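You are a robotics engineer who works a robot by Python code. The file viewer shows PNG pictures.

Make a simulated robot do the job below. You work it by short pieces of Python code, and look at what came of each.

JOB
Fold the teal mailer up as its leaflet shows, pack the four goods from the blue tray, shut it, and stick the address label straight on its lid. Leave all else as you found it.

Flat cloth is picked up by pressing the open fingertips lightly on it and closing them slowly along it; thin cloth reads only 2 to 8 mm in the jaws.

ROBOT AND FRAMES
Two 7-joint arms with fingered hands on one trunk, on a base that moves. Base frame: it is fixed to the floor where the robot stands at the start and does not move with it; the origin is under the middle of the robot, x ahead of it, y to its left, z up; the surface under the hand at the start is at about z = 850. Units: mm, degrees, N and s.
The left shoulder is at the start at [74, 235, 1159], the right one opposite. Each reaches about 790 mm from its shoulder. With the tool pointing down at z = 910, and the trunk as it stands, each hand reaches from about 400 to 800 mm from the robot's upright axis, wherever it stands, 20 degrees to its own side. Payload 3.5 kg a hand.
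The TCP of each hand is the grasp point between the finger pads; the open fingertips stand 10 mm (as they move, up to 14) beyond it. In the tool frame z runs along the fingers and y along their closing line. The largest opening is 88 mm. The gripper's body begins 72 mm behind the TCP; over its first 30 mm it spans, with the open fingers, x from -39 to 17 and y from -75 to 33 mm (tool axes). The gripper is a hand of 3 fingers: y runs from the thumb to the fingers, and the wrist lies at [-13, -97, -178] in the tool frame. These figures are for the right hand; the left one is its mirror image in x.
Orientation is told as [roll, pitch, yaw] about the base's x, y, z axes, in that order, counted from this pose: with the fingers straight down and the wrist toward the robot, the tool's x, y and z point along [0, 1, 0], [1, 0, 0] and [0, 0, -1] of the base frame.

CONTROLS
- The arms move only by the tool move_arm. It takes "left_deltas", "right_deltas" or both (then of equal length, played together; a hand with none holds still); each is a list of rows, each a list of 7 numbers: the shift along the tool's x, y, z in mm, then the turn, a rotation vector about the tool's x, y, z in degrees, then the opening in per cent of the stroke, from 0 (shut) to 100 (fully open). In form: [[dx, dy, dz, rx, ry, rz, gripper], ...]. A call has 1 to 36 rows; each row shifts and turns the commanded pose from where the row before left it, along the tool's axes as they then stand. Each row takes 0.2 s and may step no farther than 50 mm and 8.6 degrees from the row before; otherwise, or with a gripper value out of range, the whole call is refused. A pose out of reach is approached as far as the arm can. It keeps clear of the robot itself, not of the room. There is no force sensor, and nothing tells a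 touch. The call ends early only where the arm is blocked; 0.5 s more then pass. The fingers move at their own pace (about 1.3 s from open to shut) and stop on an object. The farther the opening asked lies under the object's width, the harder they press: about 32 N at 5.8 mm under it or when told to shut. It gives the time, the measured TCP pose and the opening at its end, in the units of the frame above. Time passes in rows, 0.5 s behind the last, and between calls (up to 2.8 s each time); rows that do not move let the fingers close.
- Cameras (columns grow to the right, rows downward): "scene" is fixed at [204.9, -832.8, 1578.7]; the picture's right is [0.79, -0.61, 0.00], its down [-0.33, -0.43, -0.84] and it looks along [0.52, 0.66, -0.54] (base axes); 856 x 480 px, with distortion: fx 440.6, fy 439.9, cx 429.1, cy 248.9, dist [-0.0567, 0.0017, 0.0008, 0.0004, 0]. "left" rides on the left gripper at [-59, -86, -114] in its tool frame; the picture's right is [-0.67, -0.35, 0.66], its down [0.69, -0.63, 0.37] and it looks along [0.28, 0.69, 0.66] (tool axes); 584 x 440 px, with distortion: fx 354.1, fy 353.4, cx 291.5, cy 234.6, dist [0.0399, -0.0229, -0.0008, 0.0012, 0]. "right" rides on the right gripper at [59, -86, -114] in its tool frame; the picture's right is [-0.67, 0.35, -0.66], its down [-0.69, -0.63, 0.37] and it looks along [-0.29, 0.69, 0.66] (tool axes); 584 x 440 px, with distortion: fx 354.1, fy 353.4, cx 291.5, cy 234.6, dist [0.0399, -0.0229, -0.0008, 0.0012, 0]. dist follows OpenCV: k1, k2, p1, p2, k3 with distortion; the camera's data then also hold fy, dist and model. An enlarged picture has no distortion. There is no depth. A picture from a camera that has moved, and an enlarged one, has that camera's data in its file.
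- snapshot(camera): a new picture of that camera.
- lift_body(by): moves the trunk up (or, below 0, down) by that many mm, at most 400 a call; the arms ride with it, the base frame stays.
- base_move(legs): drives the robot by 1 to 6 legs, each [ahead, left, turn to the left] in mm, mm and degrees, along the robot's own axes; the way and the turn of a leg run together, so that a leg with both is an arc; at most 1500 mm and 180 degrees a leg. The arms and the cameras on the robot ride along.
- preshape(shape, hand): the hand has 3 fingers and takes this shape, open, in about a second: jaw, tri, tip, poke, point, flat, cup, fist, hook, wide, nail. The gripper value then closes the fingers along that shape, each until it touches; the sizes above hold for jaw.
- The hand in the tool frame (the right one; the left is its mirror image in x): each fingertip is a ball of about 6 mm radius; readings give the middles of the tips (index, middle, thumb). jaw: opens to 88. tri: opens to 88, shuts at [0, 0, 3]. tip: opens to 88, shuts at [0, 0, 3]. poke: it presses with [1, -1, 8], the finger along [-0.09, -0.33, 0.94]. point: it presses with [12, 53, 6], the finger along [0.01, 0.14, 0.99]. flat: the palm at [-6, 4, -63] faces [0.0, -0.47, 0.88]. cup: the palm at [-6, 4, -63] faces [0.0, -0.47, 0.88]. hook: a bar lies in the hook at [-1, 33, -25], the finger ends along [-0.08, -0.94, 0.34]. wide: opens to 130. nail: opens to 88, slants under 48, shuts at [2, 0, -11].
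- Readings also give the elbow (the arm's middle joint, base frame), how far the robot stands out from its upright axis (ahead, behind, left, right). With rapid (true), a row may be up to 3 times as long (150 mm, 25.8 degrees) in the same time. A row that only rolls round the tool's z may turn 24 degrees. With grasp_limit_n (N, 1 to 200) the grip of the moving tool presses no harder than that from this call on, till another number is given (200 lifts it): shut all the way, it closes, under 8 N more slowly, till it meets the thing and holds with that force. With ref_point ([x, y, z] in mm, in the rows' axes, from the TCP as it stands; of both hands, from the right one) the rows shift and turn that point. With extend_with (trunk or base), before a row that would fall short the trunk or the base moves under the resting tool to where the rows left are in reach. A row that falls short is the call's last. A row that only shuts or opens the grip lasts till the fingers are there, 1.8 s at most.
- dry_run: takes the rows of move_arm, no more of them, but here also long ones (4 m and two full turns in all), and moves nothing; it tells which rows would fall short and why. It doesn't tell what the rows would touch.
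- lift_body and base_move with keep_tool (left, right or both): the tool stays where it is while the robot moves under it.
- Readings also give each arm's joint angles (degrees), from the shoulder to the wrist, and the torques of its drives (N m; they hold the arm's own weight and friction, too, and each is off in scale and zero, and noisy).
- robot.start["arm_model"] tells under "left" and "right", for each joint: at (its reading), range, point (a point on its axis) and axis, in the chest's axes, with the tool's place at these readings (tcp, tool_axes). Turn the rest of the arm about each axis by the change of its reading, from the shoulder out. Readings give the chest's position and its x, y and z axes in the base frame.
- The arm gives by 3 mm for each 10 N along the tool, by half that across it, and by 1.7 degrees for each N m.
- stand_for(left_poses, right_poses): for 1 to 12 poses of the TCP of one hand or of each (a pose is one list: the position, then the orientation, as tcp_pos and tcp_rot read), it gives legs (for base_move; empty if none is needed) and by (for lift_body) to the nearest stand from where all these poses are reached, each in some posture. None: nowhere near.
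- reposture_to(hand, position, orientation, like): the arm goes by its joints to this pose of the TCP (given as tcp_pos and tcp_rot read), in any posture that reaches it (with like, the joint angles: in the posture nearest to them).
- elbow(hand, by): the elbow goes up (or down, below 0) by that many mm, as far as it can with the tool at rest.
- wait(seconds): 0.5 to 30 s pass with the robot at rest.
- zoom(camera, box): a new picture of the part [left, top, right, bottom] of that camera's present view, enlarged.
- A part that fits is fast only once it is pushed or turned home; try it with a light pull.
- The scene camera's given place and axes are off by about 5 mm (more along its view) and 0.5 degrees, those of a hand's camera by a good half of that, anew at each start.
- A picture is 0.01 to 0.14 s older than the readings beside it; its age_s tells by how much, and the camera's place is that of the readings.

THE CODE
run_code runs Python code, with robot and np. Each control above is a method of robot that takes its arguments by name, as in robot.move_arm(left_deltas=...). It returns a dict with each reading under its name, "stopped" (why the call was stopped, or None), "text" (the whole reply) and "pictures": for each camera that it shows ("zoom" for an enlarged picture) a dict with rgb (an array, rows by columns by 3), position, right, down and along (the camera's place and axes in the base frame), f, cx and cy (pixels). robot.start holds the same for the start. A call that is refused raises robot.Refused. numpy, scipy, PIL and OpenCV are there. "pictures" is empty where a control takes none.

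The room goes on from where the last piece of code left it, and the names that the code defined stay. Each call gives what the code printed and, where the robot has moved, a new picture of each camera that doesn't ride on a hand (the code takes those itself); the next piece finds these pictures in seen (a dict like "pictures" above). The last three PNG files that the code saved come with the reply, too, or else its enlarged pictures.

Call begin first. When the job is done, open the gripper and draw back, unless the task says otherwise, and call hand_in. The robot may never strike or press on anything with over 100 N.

Request:
begin()

```text
The code runs in /workdir/runs/start0.
time: 0.0
left_tcp_pos: [501.6, 117.6, 1066.8]
left_tcp_rot: [0.1, 0.1, 0.1]
left_width: 87.7
left_shape: jaw
left_fingertips: [[-5.2, 49.3, 2.3], [8.7, 49.9, 2.2], [-0.5, -49.8, 0.8]]
left_joint angles: [87.8, 57.1, -55.0, 117.5, 101.5, -115.1, 113.3]
left_joint torques: [12.12, 4.05, 6.6, -0.61, -0.43, -0.09, -0.06]
left_elbow: [323.9, 398.9, 1183.2]
right_tcp_pos: [478.1, -269.2, 1148.4]
right_tcp_rot: [0.2, 0.1, -0.1]
right_width: 87.3
right_shape: jaw
right_fingertips: [[5.1, 48.9, 1.9], [-8.9, 49.8, 3.5], [-0.2, -50.6, 1.2]]
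right_joint angles: [89.9, 88.2, -50.6, 118.3, -126.7, 100.6, -157.0]
right_joint torques: [9.1, 2.07, 5.84, -0.96, -0.17, -0.2, 0.15]
right_elbow: [206.4, -495.5, 1241.7]
trunk travel left (down, up): [-225.0, 230.0]
robot x, y, heading: [-4.7, -2.1, -0.1]
stands out: [566.0, 230.0, 466.0, 561.0]
chest position: [15.9, -1.0, 1147.1]
chest axes: [[0.9897, 0.0001, -0.1429], [0.0, 1.0, 0.0006], [0.1429, -0.0006, 0.9897]]
at 0 s; pictures: scene
```

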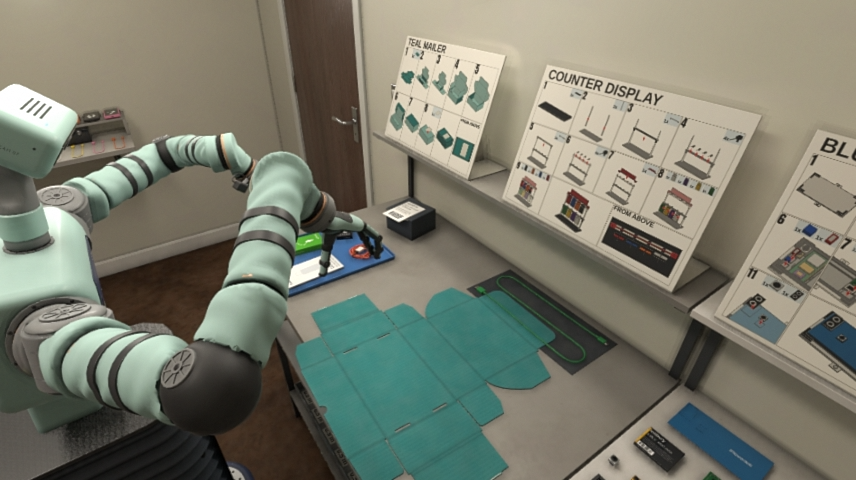

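```python
from PIL import Image
import json
def save(p, name):
    Image.fromarray(p['rgb']).save(name)
r = robot.zoom(camera='scene', box=[375,25,515,185])
save(r['pictures']['zoom'], 'leaf.png')
print({k:v for k,v in r['pictures']['zoom'].items() if k!='rgb'}, r['pictures']['zoom']['rgb'].shape)
for c in ['left','right']:
    r = robot.snapshot(camera=c); save(r['pictures'][c], c+'.png')
    print({k:v for k,v in r['pictures'][c].items() if k!='rgb'})
print(robot.start.keys())
print(robot.start['arm_model'])
```

```text
{'position': array([ 204.9, -832.8, 1578.7]), 'right': array([ 0.7889, -0.6145,  0.    ]), 'down': array([-0.3347, -0.4296, -0.8387]), 'along': array([ 0.5154,  0.6616, -0.5446]), 'f': 1284.2, 'cx': 380.8, 'cy': 665.8, 'age_s': 0.13} (479, 856, 3)
{'position': array([ 414.9,   59. , 1181.8]), 'right': array([-0.349 , -0.6694, -0.6559]), 'down': array([-0.6301,  0.6856, -0.3645]), 'along': array([ 0.6937,  0.2861, -0.6611]), 'f': 354.1, 'cx': 291.5, 'cy': 234.6, 'fy': 353.4, 'dist': array([ 0.0399, -0.0229, -0.0008,  0.0012,  0.    ]), 'model': 'radial', 'age_s': 0.121}
{'position': array([ 392.9, -210. , 1262.7]), 'right': array([ 0.3502, -0.6706,  0.6539]), 'down': array([-0.6299, -0.6852, -0.3654]), 'along': array([ 0.6931, -0.284 , -0.6624]), 'f': 354.1, 'cx': 291.5, 'cy': 234.6, 'fy': 353.4, 'dist': array([ 0.0399, -0.0229, -0.0008,  0.0012,  0.    ]), 'model': 'radial', 'age_s': 0.102}
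dict_keys(['stopped', 'text', 'time', 'left_tcp_pos', 'left_tcp_rot', 'left_width', 'left_shape', 'left_fingertips', 'left_joint angles', 'left_joint torques', 'left_elbow', 'right_tcp_pos', 'right_tcp_rot', 'right_width', 'right_shape', 'right_fingertips', 'right_joint angles', 'right_joint torques', 'right_elbow', 'trunk travel left (down, up)', 'robot x, y, heading', 'stands out', 'chest position', 'chest axes', 'pictures', 'arm_model'])
{'left': {'at': [87.8, 57.15, -55.02, 117.45, 101.49, -115.1, 113.35], 'range': [[-66.0, 170.0], [-23.0, 147.0], [-147.0, 147.0], [2.0, 144.0], [-164.0, 164.0], [-164.0, 164.0], [-172.0, 172.0]], 'point': [[36.2, 173.6, 0.7], [56.1, 235.4, 19.1], [125.2, 291.6, 33.8], [302.4, 400.7, 78.3], [341.4, 318.3, 108.2], [367.1, 130.9, 153.0], [406.2, 130.9, 114.3]], 'axis': [[0.0009, -0.9555, -0.295], [0.0353, -0.2948, 0.9549], [-0.7655, -0.6223, -0.1638], [0.3395, -0.1743, -0.9243], [-0.1322, 0.9641, -0.2303], [-0.915, 0.3422, -0.2139], [-0.711, 0.0001, 0.7032]], 'slides': [False, False, False, False, False, False, False], 'tcp': [488.7, 118.2, -9.0], 'tool_axes': [[-0.0008, 1.0, -0.0009], [0.9895, 0.0009, 0.1446], [0.1446, -0.0008, -0.9895]]}, 'right': {'at': [89.88, 88.2, -50.61, 118.31, -126.74, 100.64, -157.02], 'range': [[-66.0, 170.0], [-23.0, 147.0], [-147.0, 147.0], [2.0, 144.0], [-164.0, 164.0], [-164.0, 164.0], [-172.0, 172.0]], 'point': [[36.2, -172.4, 0.9], [56.1, -233.9, 20.0], [85.4, -315.5, 45.3], [174.8, -493.6, 119.8], [237.9, -437.1, 164.9], [333.0, -280.6, 230.2], [372.1, -280.6, 191.5]], 'axis': [[-0.001, -0.9552, 0.296], [0.0009, -0.296, -0.9552], [0.3244, -0.9034, 0.2803], [-0.6009, 0.032, 0.7987], [0.4893, 0.8048, 0.3359], [0.1175, 0.7972, -0.5922], [0.7109, 0.0002, -0.7033]], 'slides': [False, False, False, False, False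, False, False], 'tcp': [454.5, -267.9, 68.3], 'tool_axes': [[-0.0004, 1.0, -0.0002], [0.9895, 0.0004, 0.1445], [0.1445, -0.0001, -0.9895]]}}
at 0 s; pictures: leaf.png, left.png, right.png
```

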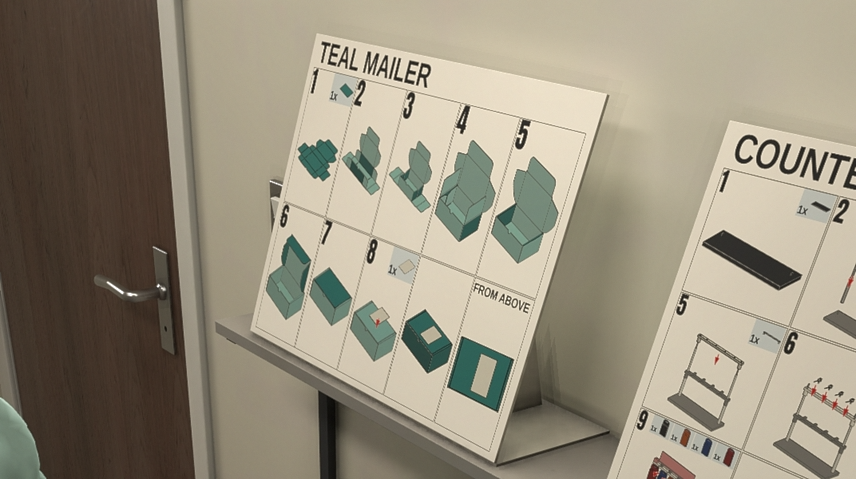

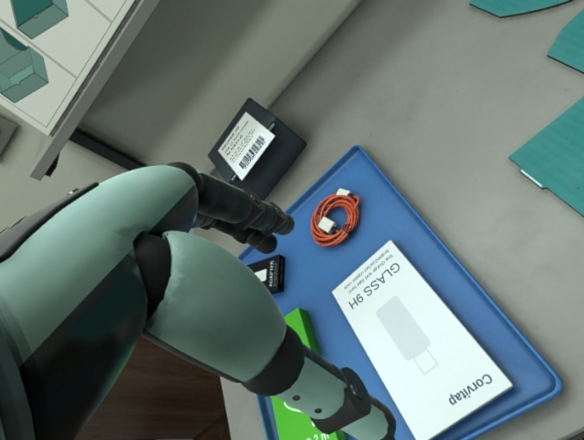

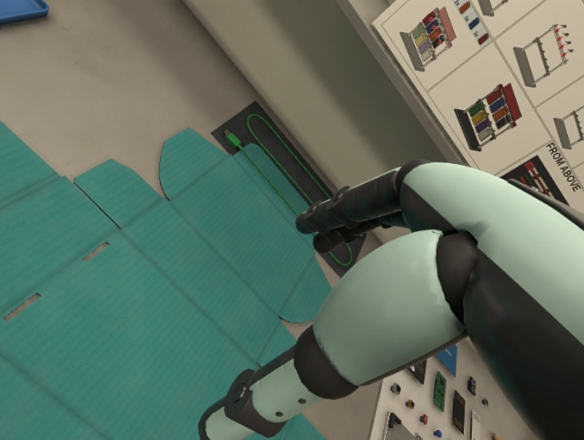

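```python
import cv2
from scipy.spatial.transform import Rotation as Rot, Slerp
np.set_printoptions(precision=1, suppress=True, linewidth=160)
R0 = np.array([[0,1,0],[1,0,0],[0,0,-1.]]).T
def rpy2R(rpy): return Rot.from_euler('xyz', rpy, degrees=True).as_matrix() @ R0
def R2rpy(R): return Rot.from_matrix(R @ R0.T).as_euler('xyz', degrees=True)
def ray(p, u, v):
    f=p['f']; fy=p.get('fy',f)
    if 'dist' in p and p['dist'] is not None:
        K=np.array([[f,0,p['cx']],[0,fy,p['cy']],[0,0,1.]])
        x,y=cv2.undistortPoints(np.array([[[u,v]]],float),K,np.array(p['dist'],float))[0,0]
    else:
        x=(u-p['cx'])/f; y=(v-p['cy'])/fy
    d=np.array(p['right'])*x+np.array(p['down'])*y+np.array(p['along'])
    return np.array(p['position'],float), d/np.linalg.norm(d)
def onz(p,u,v,z=850):
    o,d=ray(p,u,v); return o+d*(z-o[2])/d[2]
def proj(p,P):
    P=np.atleast_2d(np.array(P,float))-np.array(p['position'])
    C=np.stack([P@np.array(p['right']),P@np.array(p['down']),P@np.array(p['along'])],1)
    x=C[:,0]/C[:,2]; y=C[:,1]/C[:,2]
    f=p['f']; fy=p.get('fy',f)
    if 'dist' in p and p['dist'] is not None:
        k1,k2,p1,p2,k3=p['dist']; r2=x*x+y*y; r2=np.minimum(r2,2.0)
        s=1+k1*r2+k2*r2**2+k3*r2**3
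        x,y=x*s+2*p1*x*y+p2*(r2+2*x*x), y*s+p1*(r2+2*y*y)+2*p2*x*y
    return np.stack([f*x+p['cx'],fy*y+p['cy']],1)
def tri(obs):
    A=np.zeros((3,3)); b=np.zeros(3); rs=[]
    for p,u,v in obs:
        o,d=ray(p,u,v); M=np.eye(3)-np.outer(d,d); A+=M; b+=M@o; rs.append((o,M))
    X=np.linalg.solve(A,b)
    return X, np.array([np.linalg.norm(M@(X-o)) for o,M in rs])
def ortho(p, x0,x1,y0,y1,z=850,s=1.5,grid=50):
    # picture up = +x, picture left = +y
    xs=np.arange(x1,x0,-1/s); ys=np.arange(y1,y0,-1/s)
    X,Y=np.meshgrid(xs,ys,indexing='ij')
    uv=proj(p,np.stack([X.ravel(),Y.ravel(),np.full(X.size,z)],1)).reshape(X.shape+(2,)).astype(np.float32)
    im=cv2.remap(p['rgb'],uv[...,0],uv[...,1],cv2.INTER_CUBIC)
    im=np.ascontiguousarray(im)
    if grid:
        for x in np.arange(np.ceil(x0/grid)*grid,x1,grid):
            r=int(round((x1-x)*s)); cv2.line(im,(0,r),(8,r),(255,255,0),1); cv2.putText(im,str(int(x)),(10,r+4),0,0.4,(255,255,0),1)
            for y in np.arange(np.ceil(y0/grid)*grid,y1,grid):
                c=int(round((y1-y)*s)); cv2.drawMarker(im,(c,r),(255,255,0),cv2.MARKER_CROSS,5,1)
        for y in np.arange(np.ceil(y0/grid)*grid,y1,grid):
            c=int(round((y1-y)*s)); cv2.putText(im,str(int(y)),(c-14,12),0,0.4,(255,255,0),1)
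    return im
def sv(im,name): Image.fromarray(im).save(name)
def zoom(cam,box,name=None):
    p=robot.zoom(camera=cam,box=[int(b) for b in box])['pictures']['zoom']
    if name: save(p,name)
    return p
def snap(cam,name=None):
    p=robot.snapshot(camera=cam)['pictures'][cam]
    if name: save(p,name)
    return p
zoom('scene',[390,45,505,115],'a.png')
zoom('scene',[380,95,495,175],'b.png')
p=snap('scene')
sv(ortho(p,250,1050,-750,500,s=1),'c.png')
```

```text
at 0 s; pictures: a.png, b.png, c.png
```

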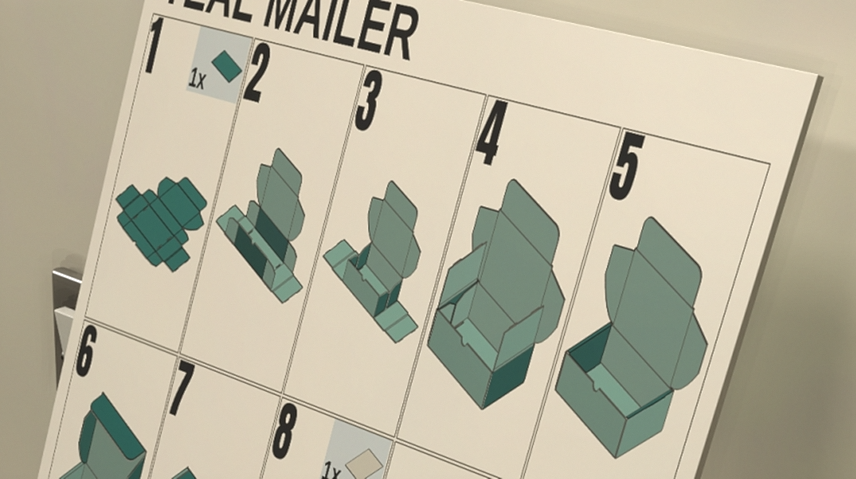

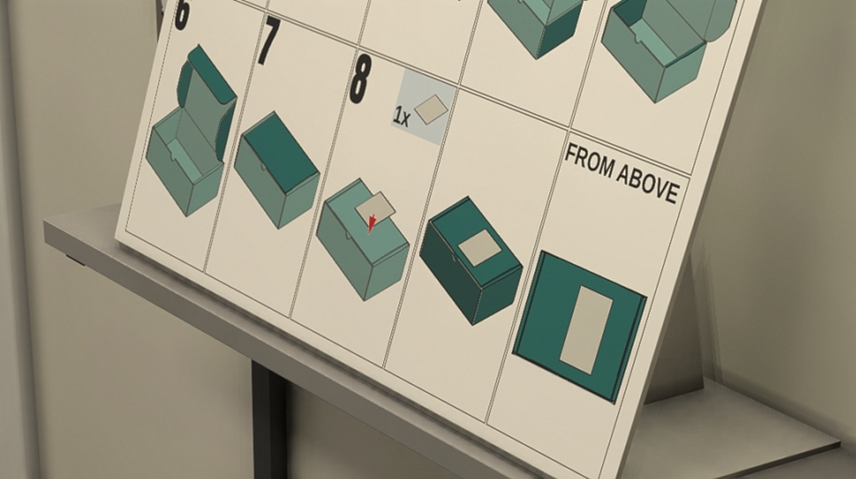

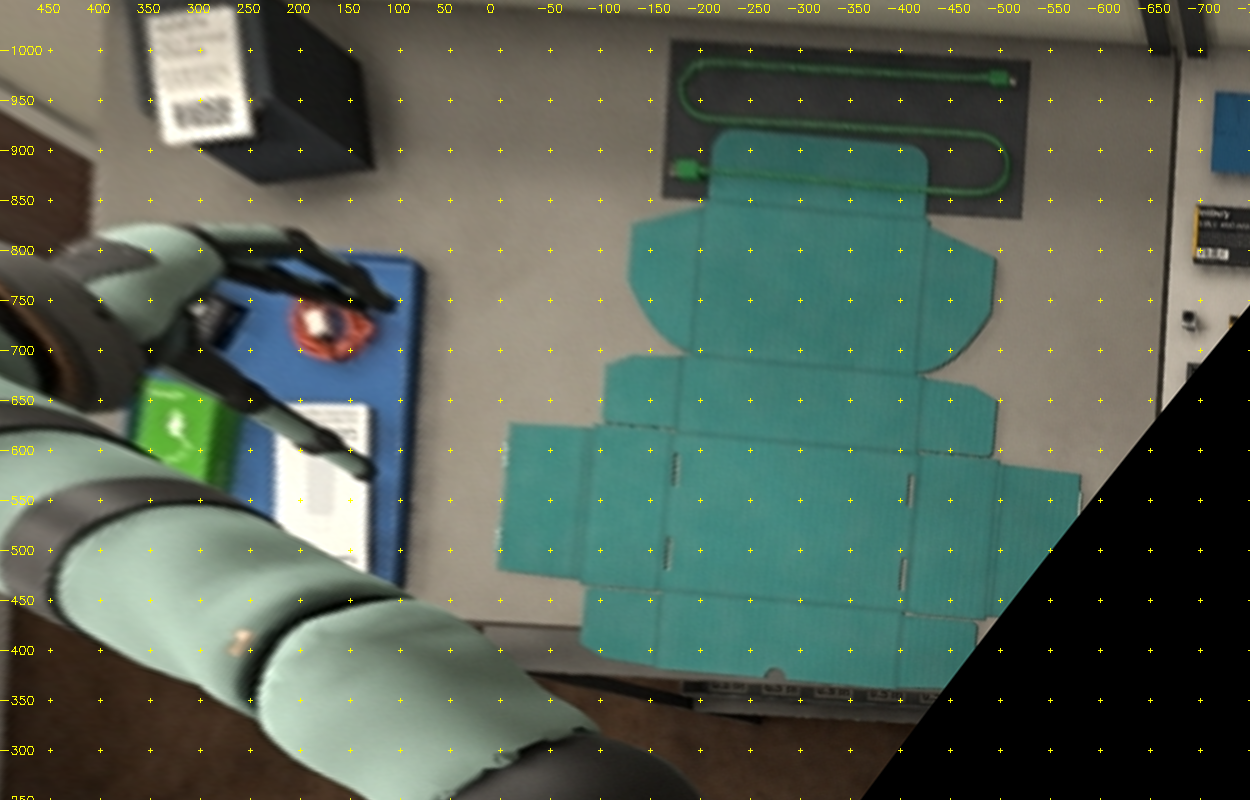

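```python
zoom('scene',[455,260,625,385],'a.png')
zoom('scene',[280,280,520,480],'b.png')
zoom('right',[150,80,380,300],'c.png')
```

```text
at 0 s; pictures: a.png, b.png, c.png
```

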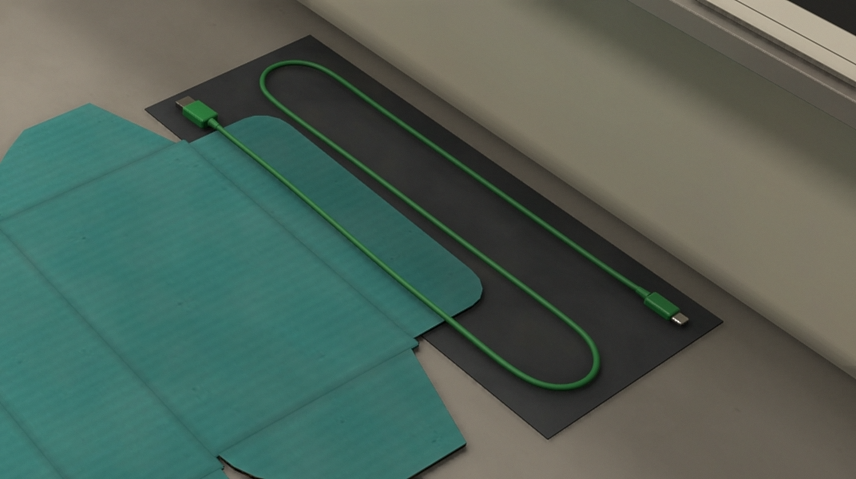

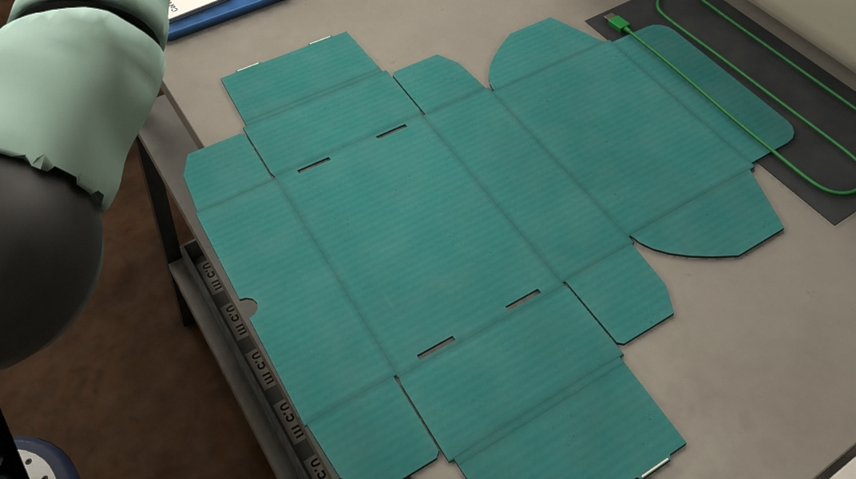

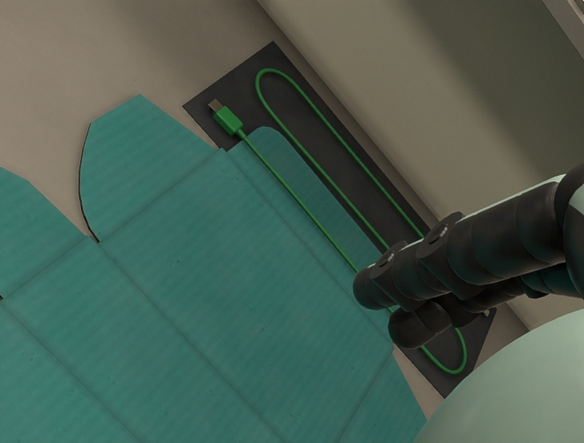

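```python
S={'r':robot.start}
cmd={}; grip={'left':100.,'right':100.}
def meas(h): 
    r=S['r']; return np.array(r[h+'_tcp_pos'],float), rpy2R(r[h+'_tcp_rot'])
def sync(h=None):
    for k in ([h] if h else ['left','right']): cmd[k]=meas(k)
sync()
def rotang(A,B): return np.degrees(np.linalg.norm(Rot.from_matrix(A.T@B).as_rotvec()))
def asR(R): 
    R=np.array(R,float); return R if R.shape==(3,3) else rpy2R(R)
def interp(start,g0,wps,step=25,astep=7):
    out=[]; p,R=start; g=g0
    for w in wps:
        q=np.array(w[0],float) if w[0] is not None else p
        Q=asR(w[1]) if len(w)>1 and w[1] is not None else R
        g1=w[2] if len(w)>2 and w[2] is not None else g
        n=max(1,int(np.ceil(max(np.linalg.norm(q-p)/step,rotang(R,Q)/astep)-1e-6)))
        if len(w)>3: n=max(n,w[3])
        rv=Rot.from_matrix(R.T@Q).as_rotvec()
        for i in range(1,n+1):
            t=i/n; out.append((p+(q-p)*t, R@Rot.from_rotvec(rv*t).as_matrix(), g+(g1-g)*t))
        p,R,g=q,Q,g1
    return out
def torows(start,poses):
    rows=[]; p,R=start
    for q,Q,g in poses:
        rows.append([float(v) for v in list(R.T@(q-p))+list(np.degrees(Rot.from_matrix(R.T@Q).as_rotvec()))+[np.clip(g,0,100)]]); p,R=q,Q
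    return rows
def report(hs=('left','right')):
    r=S['r']
    for h in hs:
        p,R=meas(h)
        print(h,'pos',p,'rot',np.array(r[h+'_tcp_rot']),'w',r[h+'_width'],'err',p-cmd[h][0],'%.1f deg'%rotang(R,cmd[h][1]),'J',np.array(r[h+'_joint angles']).round(0))
def play(P,quiet=False,**kw):
    n=max(len(v) for v in P.values())
    for h in P: P[h]=P[h]+[P[h][-1]]*(n-len(P[h]))
    for i in range(0,n,36):
        a={h+'_deltas':torows(cmd[h],P[h][i:i+36]) for h in P}
        r=robot.move_arm(**a,**kw); S['r']=r
        for h in P:
            e=P[h][i:i+36][-1]; cmd[h]=(e[0],e[1]); grip[h]=e[2]
        if r['stopped']:
            print('STOPPED',r['stopped']); report(P.keys()); 
            for h in P: sync(h)
            return False
    if not quiet: report(P.keys())
    return True
def mv(left=None,right=None,step=25,astep=7,quiet=False,**kw):
    P={}
    for h,w in (('left',left),('right',right)):
        if w is not None: P[h]=interp(cmd[h],grip[h],w,step,astep)
    return play(P,quiet,**kw)
def dry(left=None,right=None):
    a={}
    for h,w in (('left',left),('right',right)):
        if w is not None: a[h+'_deltas']=torows(cmd[h],interp(cmd[h],grip[h],w,1e4,170))
    r=robot.dry_run(**a); print(r['text']); return r
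dry(left=[([520,150,1200],[0,-45,0])])
dry(left=[([560,150,1300],[0,-40,-10])])
```

```text
every row is in reach
left fingertips at the last pose, as now bent (base frame): [[555.0, 145.0, 1235.0], [556.0, 159.0, 1235.0], [484.0, 150.0, 1165.0]]
every row is in reach
left fingertips at the last pose, as now bent (base frame): [[596.0, 139.0, 1331.0], [600.0, 152.0, 1331.0], [521.0, 157.0, 1268.0]]
at 0 s; pictures: scene
```

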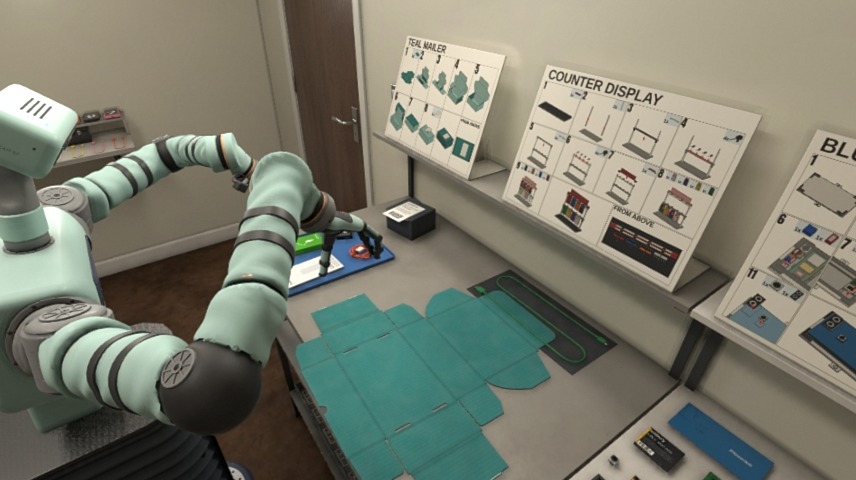

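```python
mv(left=[([560,170,1250],[0,-35,0])])
p=snap('left','a.png')
```

```text
left pos [ 559.6  170.1 1249.9] rot [ -0.1 -35.1  -0.2] w 87.7 err [-0.4  0.1 -0.1] 0.3 deg J [  91.   66.  -40.  118.   78. -106.   97.]
at 3 s; pictures: scene, a.png
```

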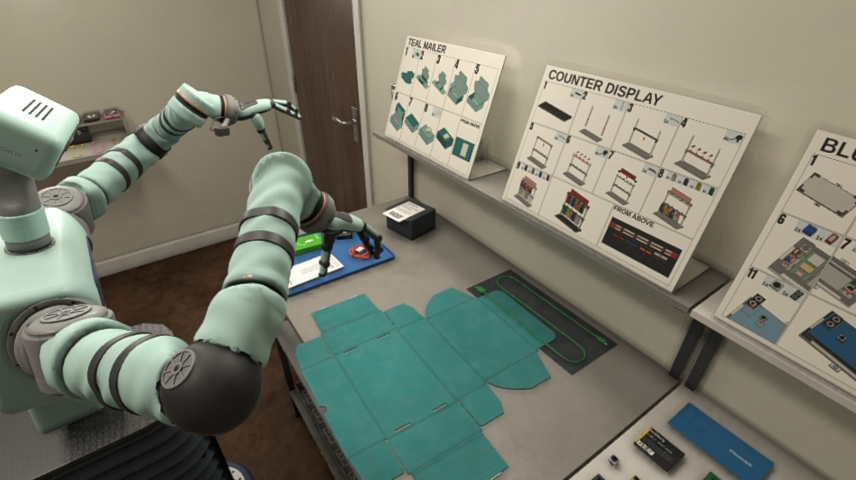

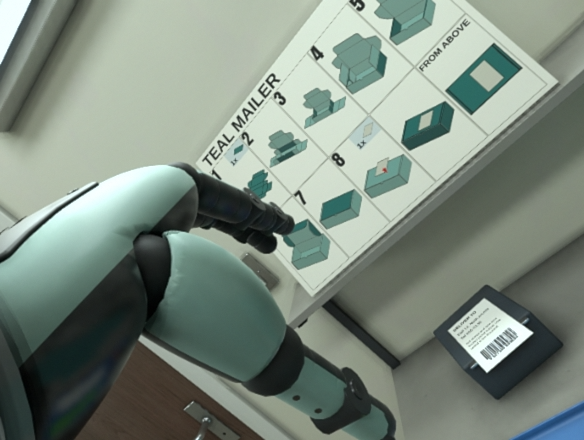

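```python
mv(left=[([620,200,1290],[0,-38,0])])
p=snap('left','a.png')
def upright(p,name=None,scale=1.0):
    # rotate picture so that world up is up
    up=np.array([0,0,1.]); a=np.degrees(np.arctan2(up@p['right'],-(up@p['down'])))
    im=Image.fromarray(p['rgb'])
    if scale!=1: im=im.resize((int(im.width*scale),int(im.height*scale)),Image.BICUBIC)
    im=im.rotate(a,Image.BICUBIC,expand=True)
    if name: im.save(name)
    return im
```

```text
left pos [ 618.5  199.9 1288.7] rot [ -0.1 -37.9   0.1] w 87.7 err [-1.5 -0.1 -1.3] 0.1 deg J [ 92.  63. -38. 102.  71. -94.  81.]
at 4 s; pictures: scene, a.png
```

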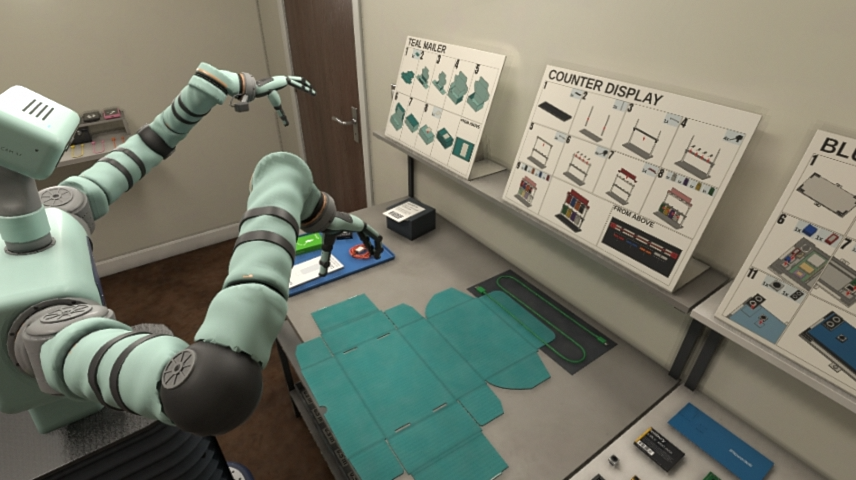

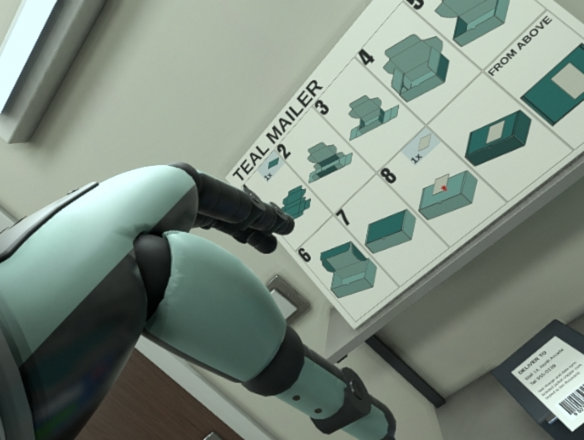

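```python
mv(left=[([620,170,1290],[0,-40,-14])])
p=snap('left')
upright(zoom('left',[260,30,460,190]),'a.png',1.5)
upright(zoom('left',[350,40,570,220]),'b.png',1.5)
upright(zoom('left',[260,150,460,330]),'c.png',1.5)
```

```text
left pos [ 618.7  169.9 1291.6] rot [ -0.2 -40.1 -13.7] w 87.7 err [-1.3 -0.1  1.6] 0.3 deg J [ 88.  63. -34. 102.  72. -79.  66.]
at 5 s; pictures: scene, a.png, b.png, c.png
```

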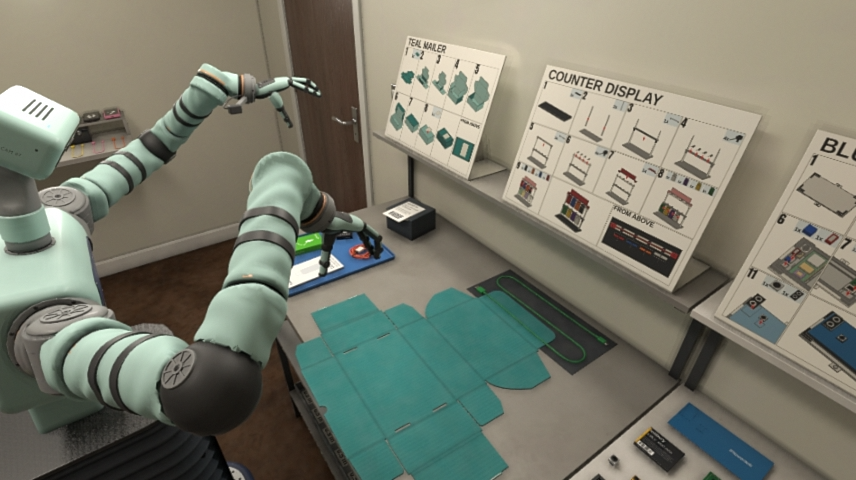

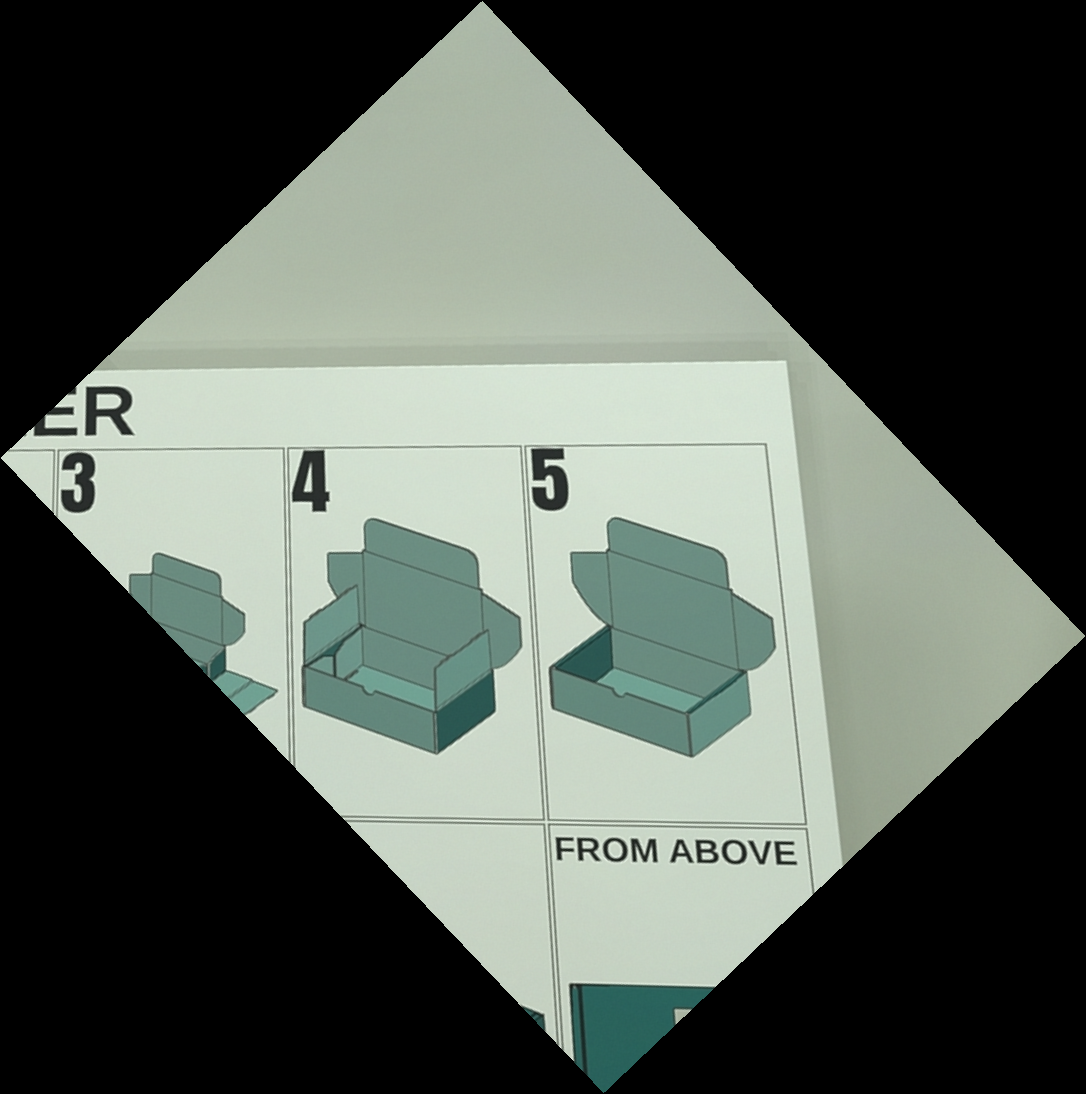

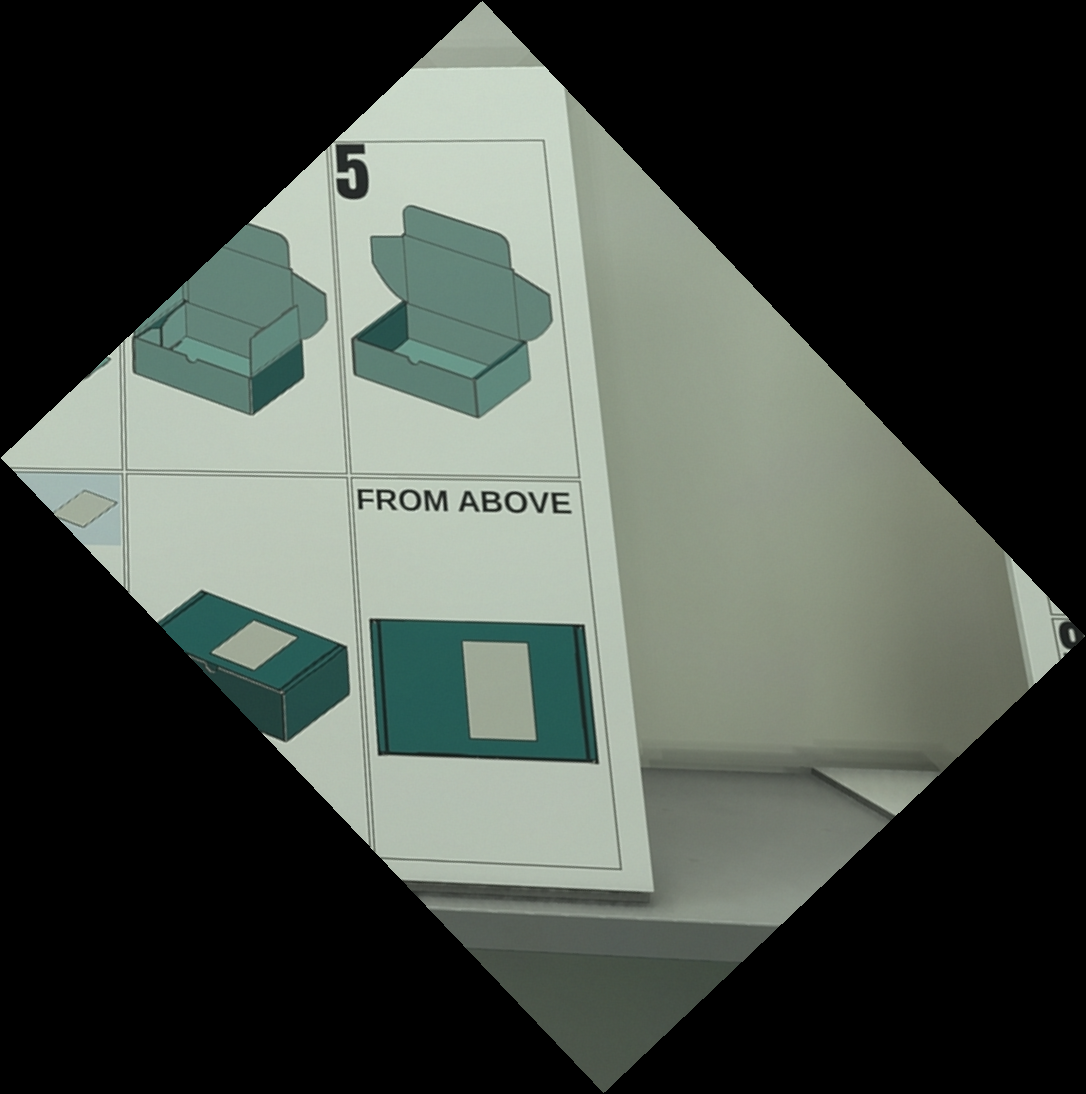

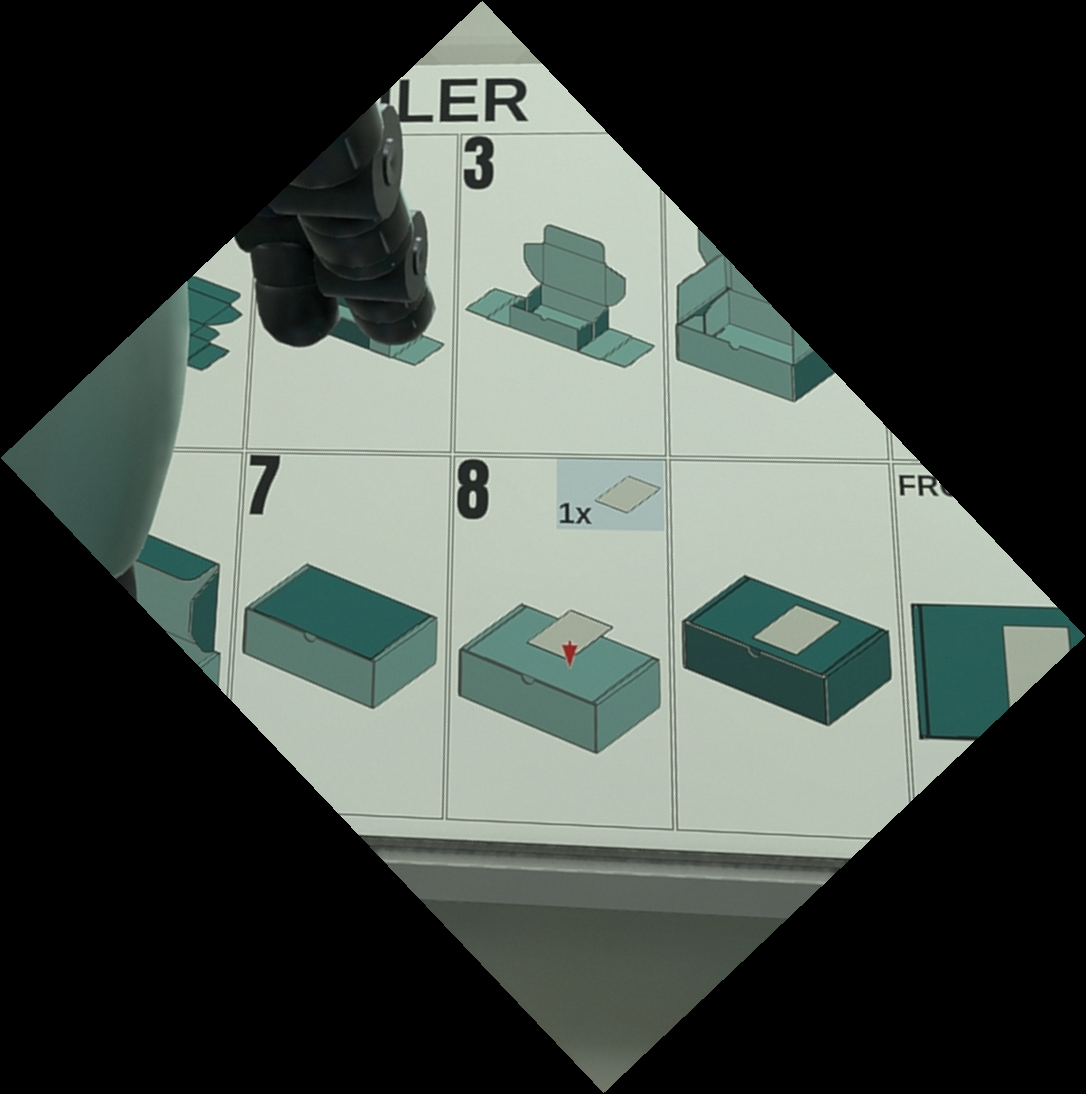

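```python
mv(left=[([520,200,1130],[0,15,0])])
pL1=snap('left','a.png')
mv(left=[([650,260,1100],[0,5,0])])
pL2=snap('left','b.png')
sv(ortho(pL1,400,1000,-50,450,z=855,s=1.5),'c.png')
```

```text
left pos [ 517.9  200.5 1131.5] rot [ 0.1 14.9 -0.1] w 87.7 err [-2.1  0.5  1.5] 0.2 deg J [  98.   67.  -57.   99.  127. -117.   93.]
left pos [ 647.9  259.2 1100.2] rot [ 0.1  5.  -0.2] w 87.7 err [-2.1 -0.8  0.2] 0.2 deg J [  89.   58.  -50.   73.  101. -101.   63.]
at 9 s; pictures: scene, a.png, b.png, c.png
```

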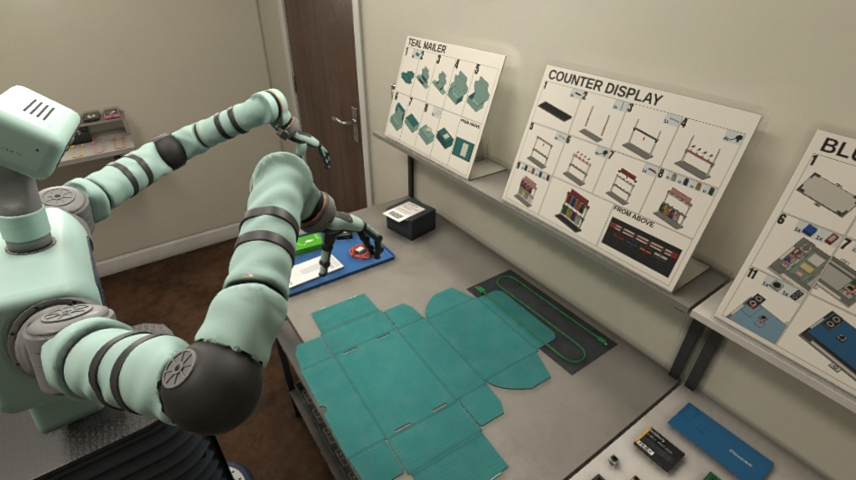

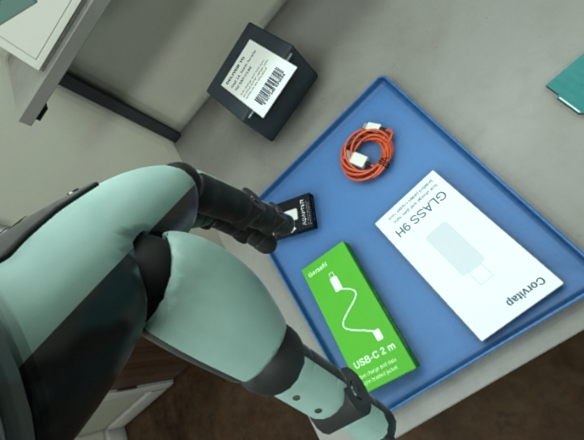

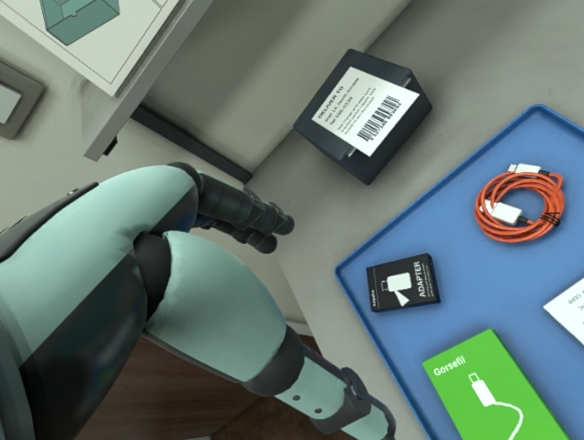

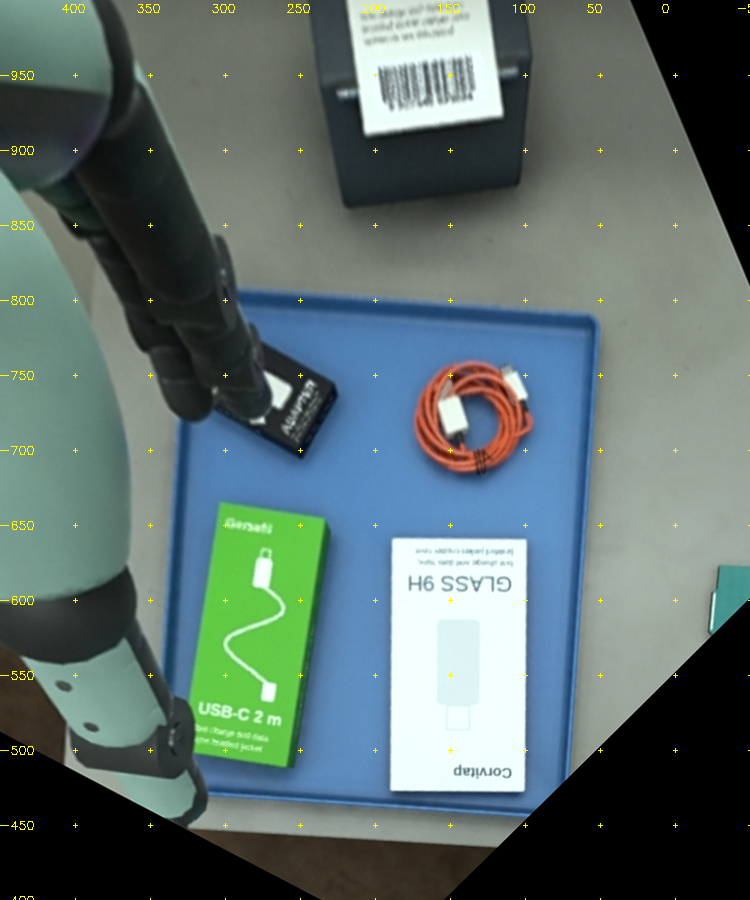

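```python
mv(left=[([480,150,1130],[0,0,0])], right=[([400,-330,1150],[0,25,-35])])
p=snap('right','a.png')
mv(right=[([330,-420,1150],[0,15,-85])])
p=snap('right','b.png')
```

```text
left pos [ 478.7  151.4 1129.2] rot [-0.1 -0.1  0.1] w 87.7 err [-1.3  1.4 -0.8] 0.2 deg J [  97.   68.  -56.  120.  113. -113.  110.]
right pos [ 400.  -330.3 1150.8] rot [ -0.1  24.8 -34.8] w 87.4 err [ 0.  -0.3  0.8] 0.3 deg J [  96.   96.  -58.  113. -124.  131. -151.]
right pos [ 331.1 -420.1 1152. ] rot [  0.1  15.  -85. ] w 87.4 err [ 1.1 -0.1  2. ] 0.1 deg J [  95.  114.  -58.  123. -143.  152. -129.]
at 14 s; pictures: scene, a.png, b.png
```

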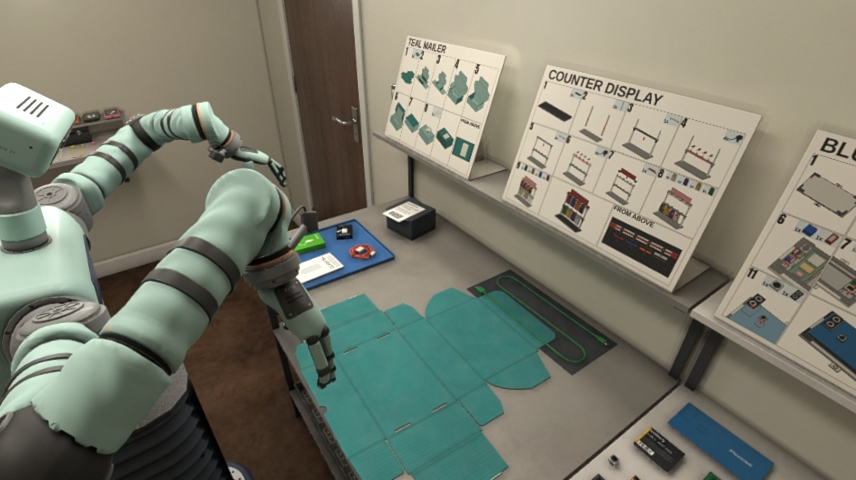

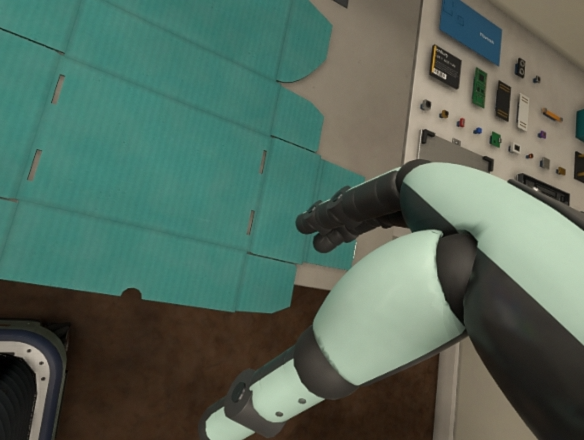

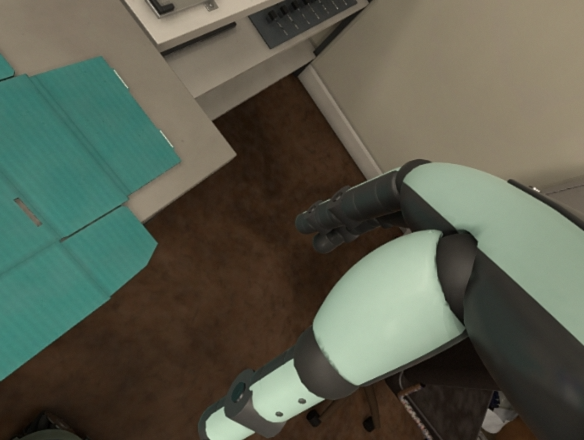

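```python
print('chair',onz(p,313,425,0),onz(p,370,425,0),'wall',onz(p,300,75,0),onz(p,370,180,0),'table corner',onz(p,237,155,850), onz(p,143,222,850))
cal=[]
def cal_shot(h,pos,rot):
    mv(**{h:[(pos,rot)]},quiet=True)
    p=snap(h); p['hand']=h; p['tcp']=meas(h); cal.append(p); return p
ps=[cal_shot('right',[440,-300,1200],[0,28,0]),
    cal_shot('right',[480,-330,1230],[-15,25,10]),
    cal_shot('right',[560,-330,1150],[-10,15,15]),
    cal_shot('right',[450,-200,1100],[0,15,20])]
sv(np.vstack([np.hstack([ps[0]['rgb'],ps[1]['rgb']]),np.hstack([ps[2]['rgb'],ps[3]['rgb']])]),'a.png')
sv(ortho(ps[0],330,950,-620,20,z=853,s=1.6),'b.png')
```

```text
chair [-592.1 -669.9    0. ] [-855.5 -847.2    0. ] wall [  522.2 -1828.2     0. ] [ -122.5 -1790.4     0. ] table corner [ 394.8 -655.2  850. ] [ 403.  -491.8  850. ]
at 21 s; pictures: scene, a.png, b.png
```

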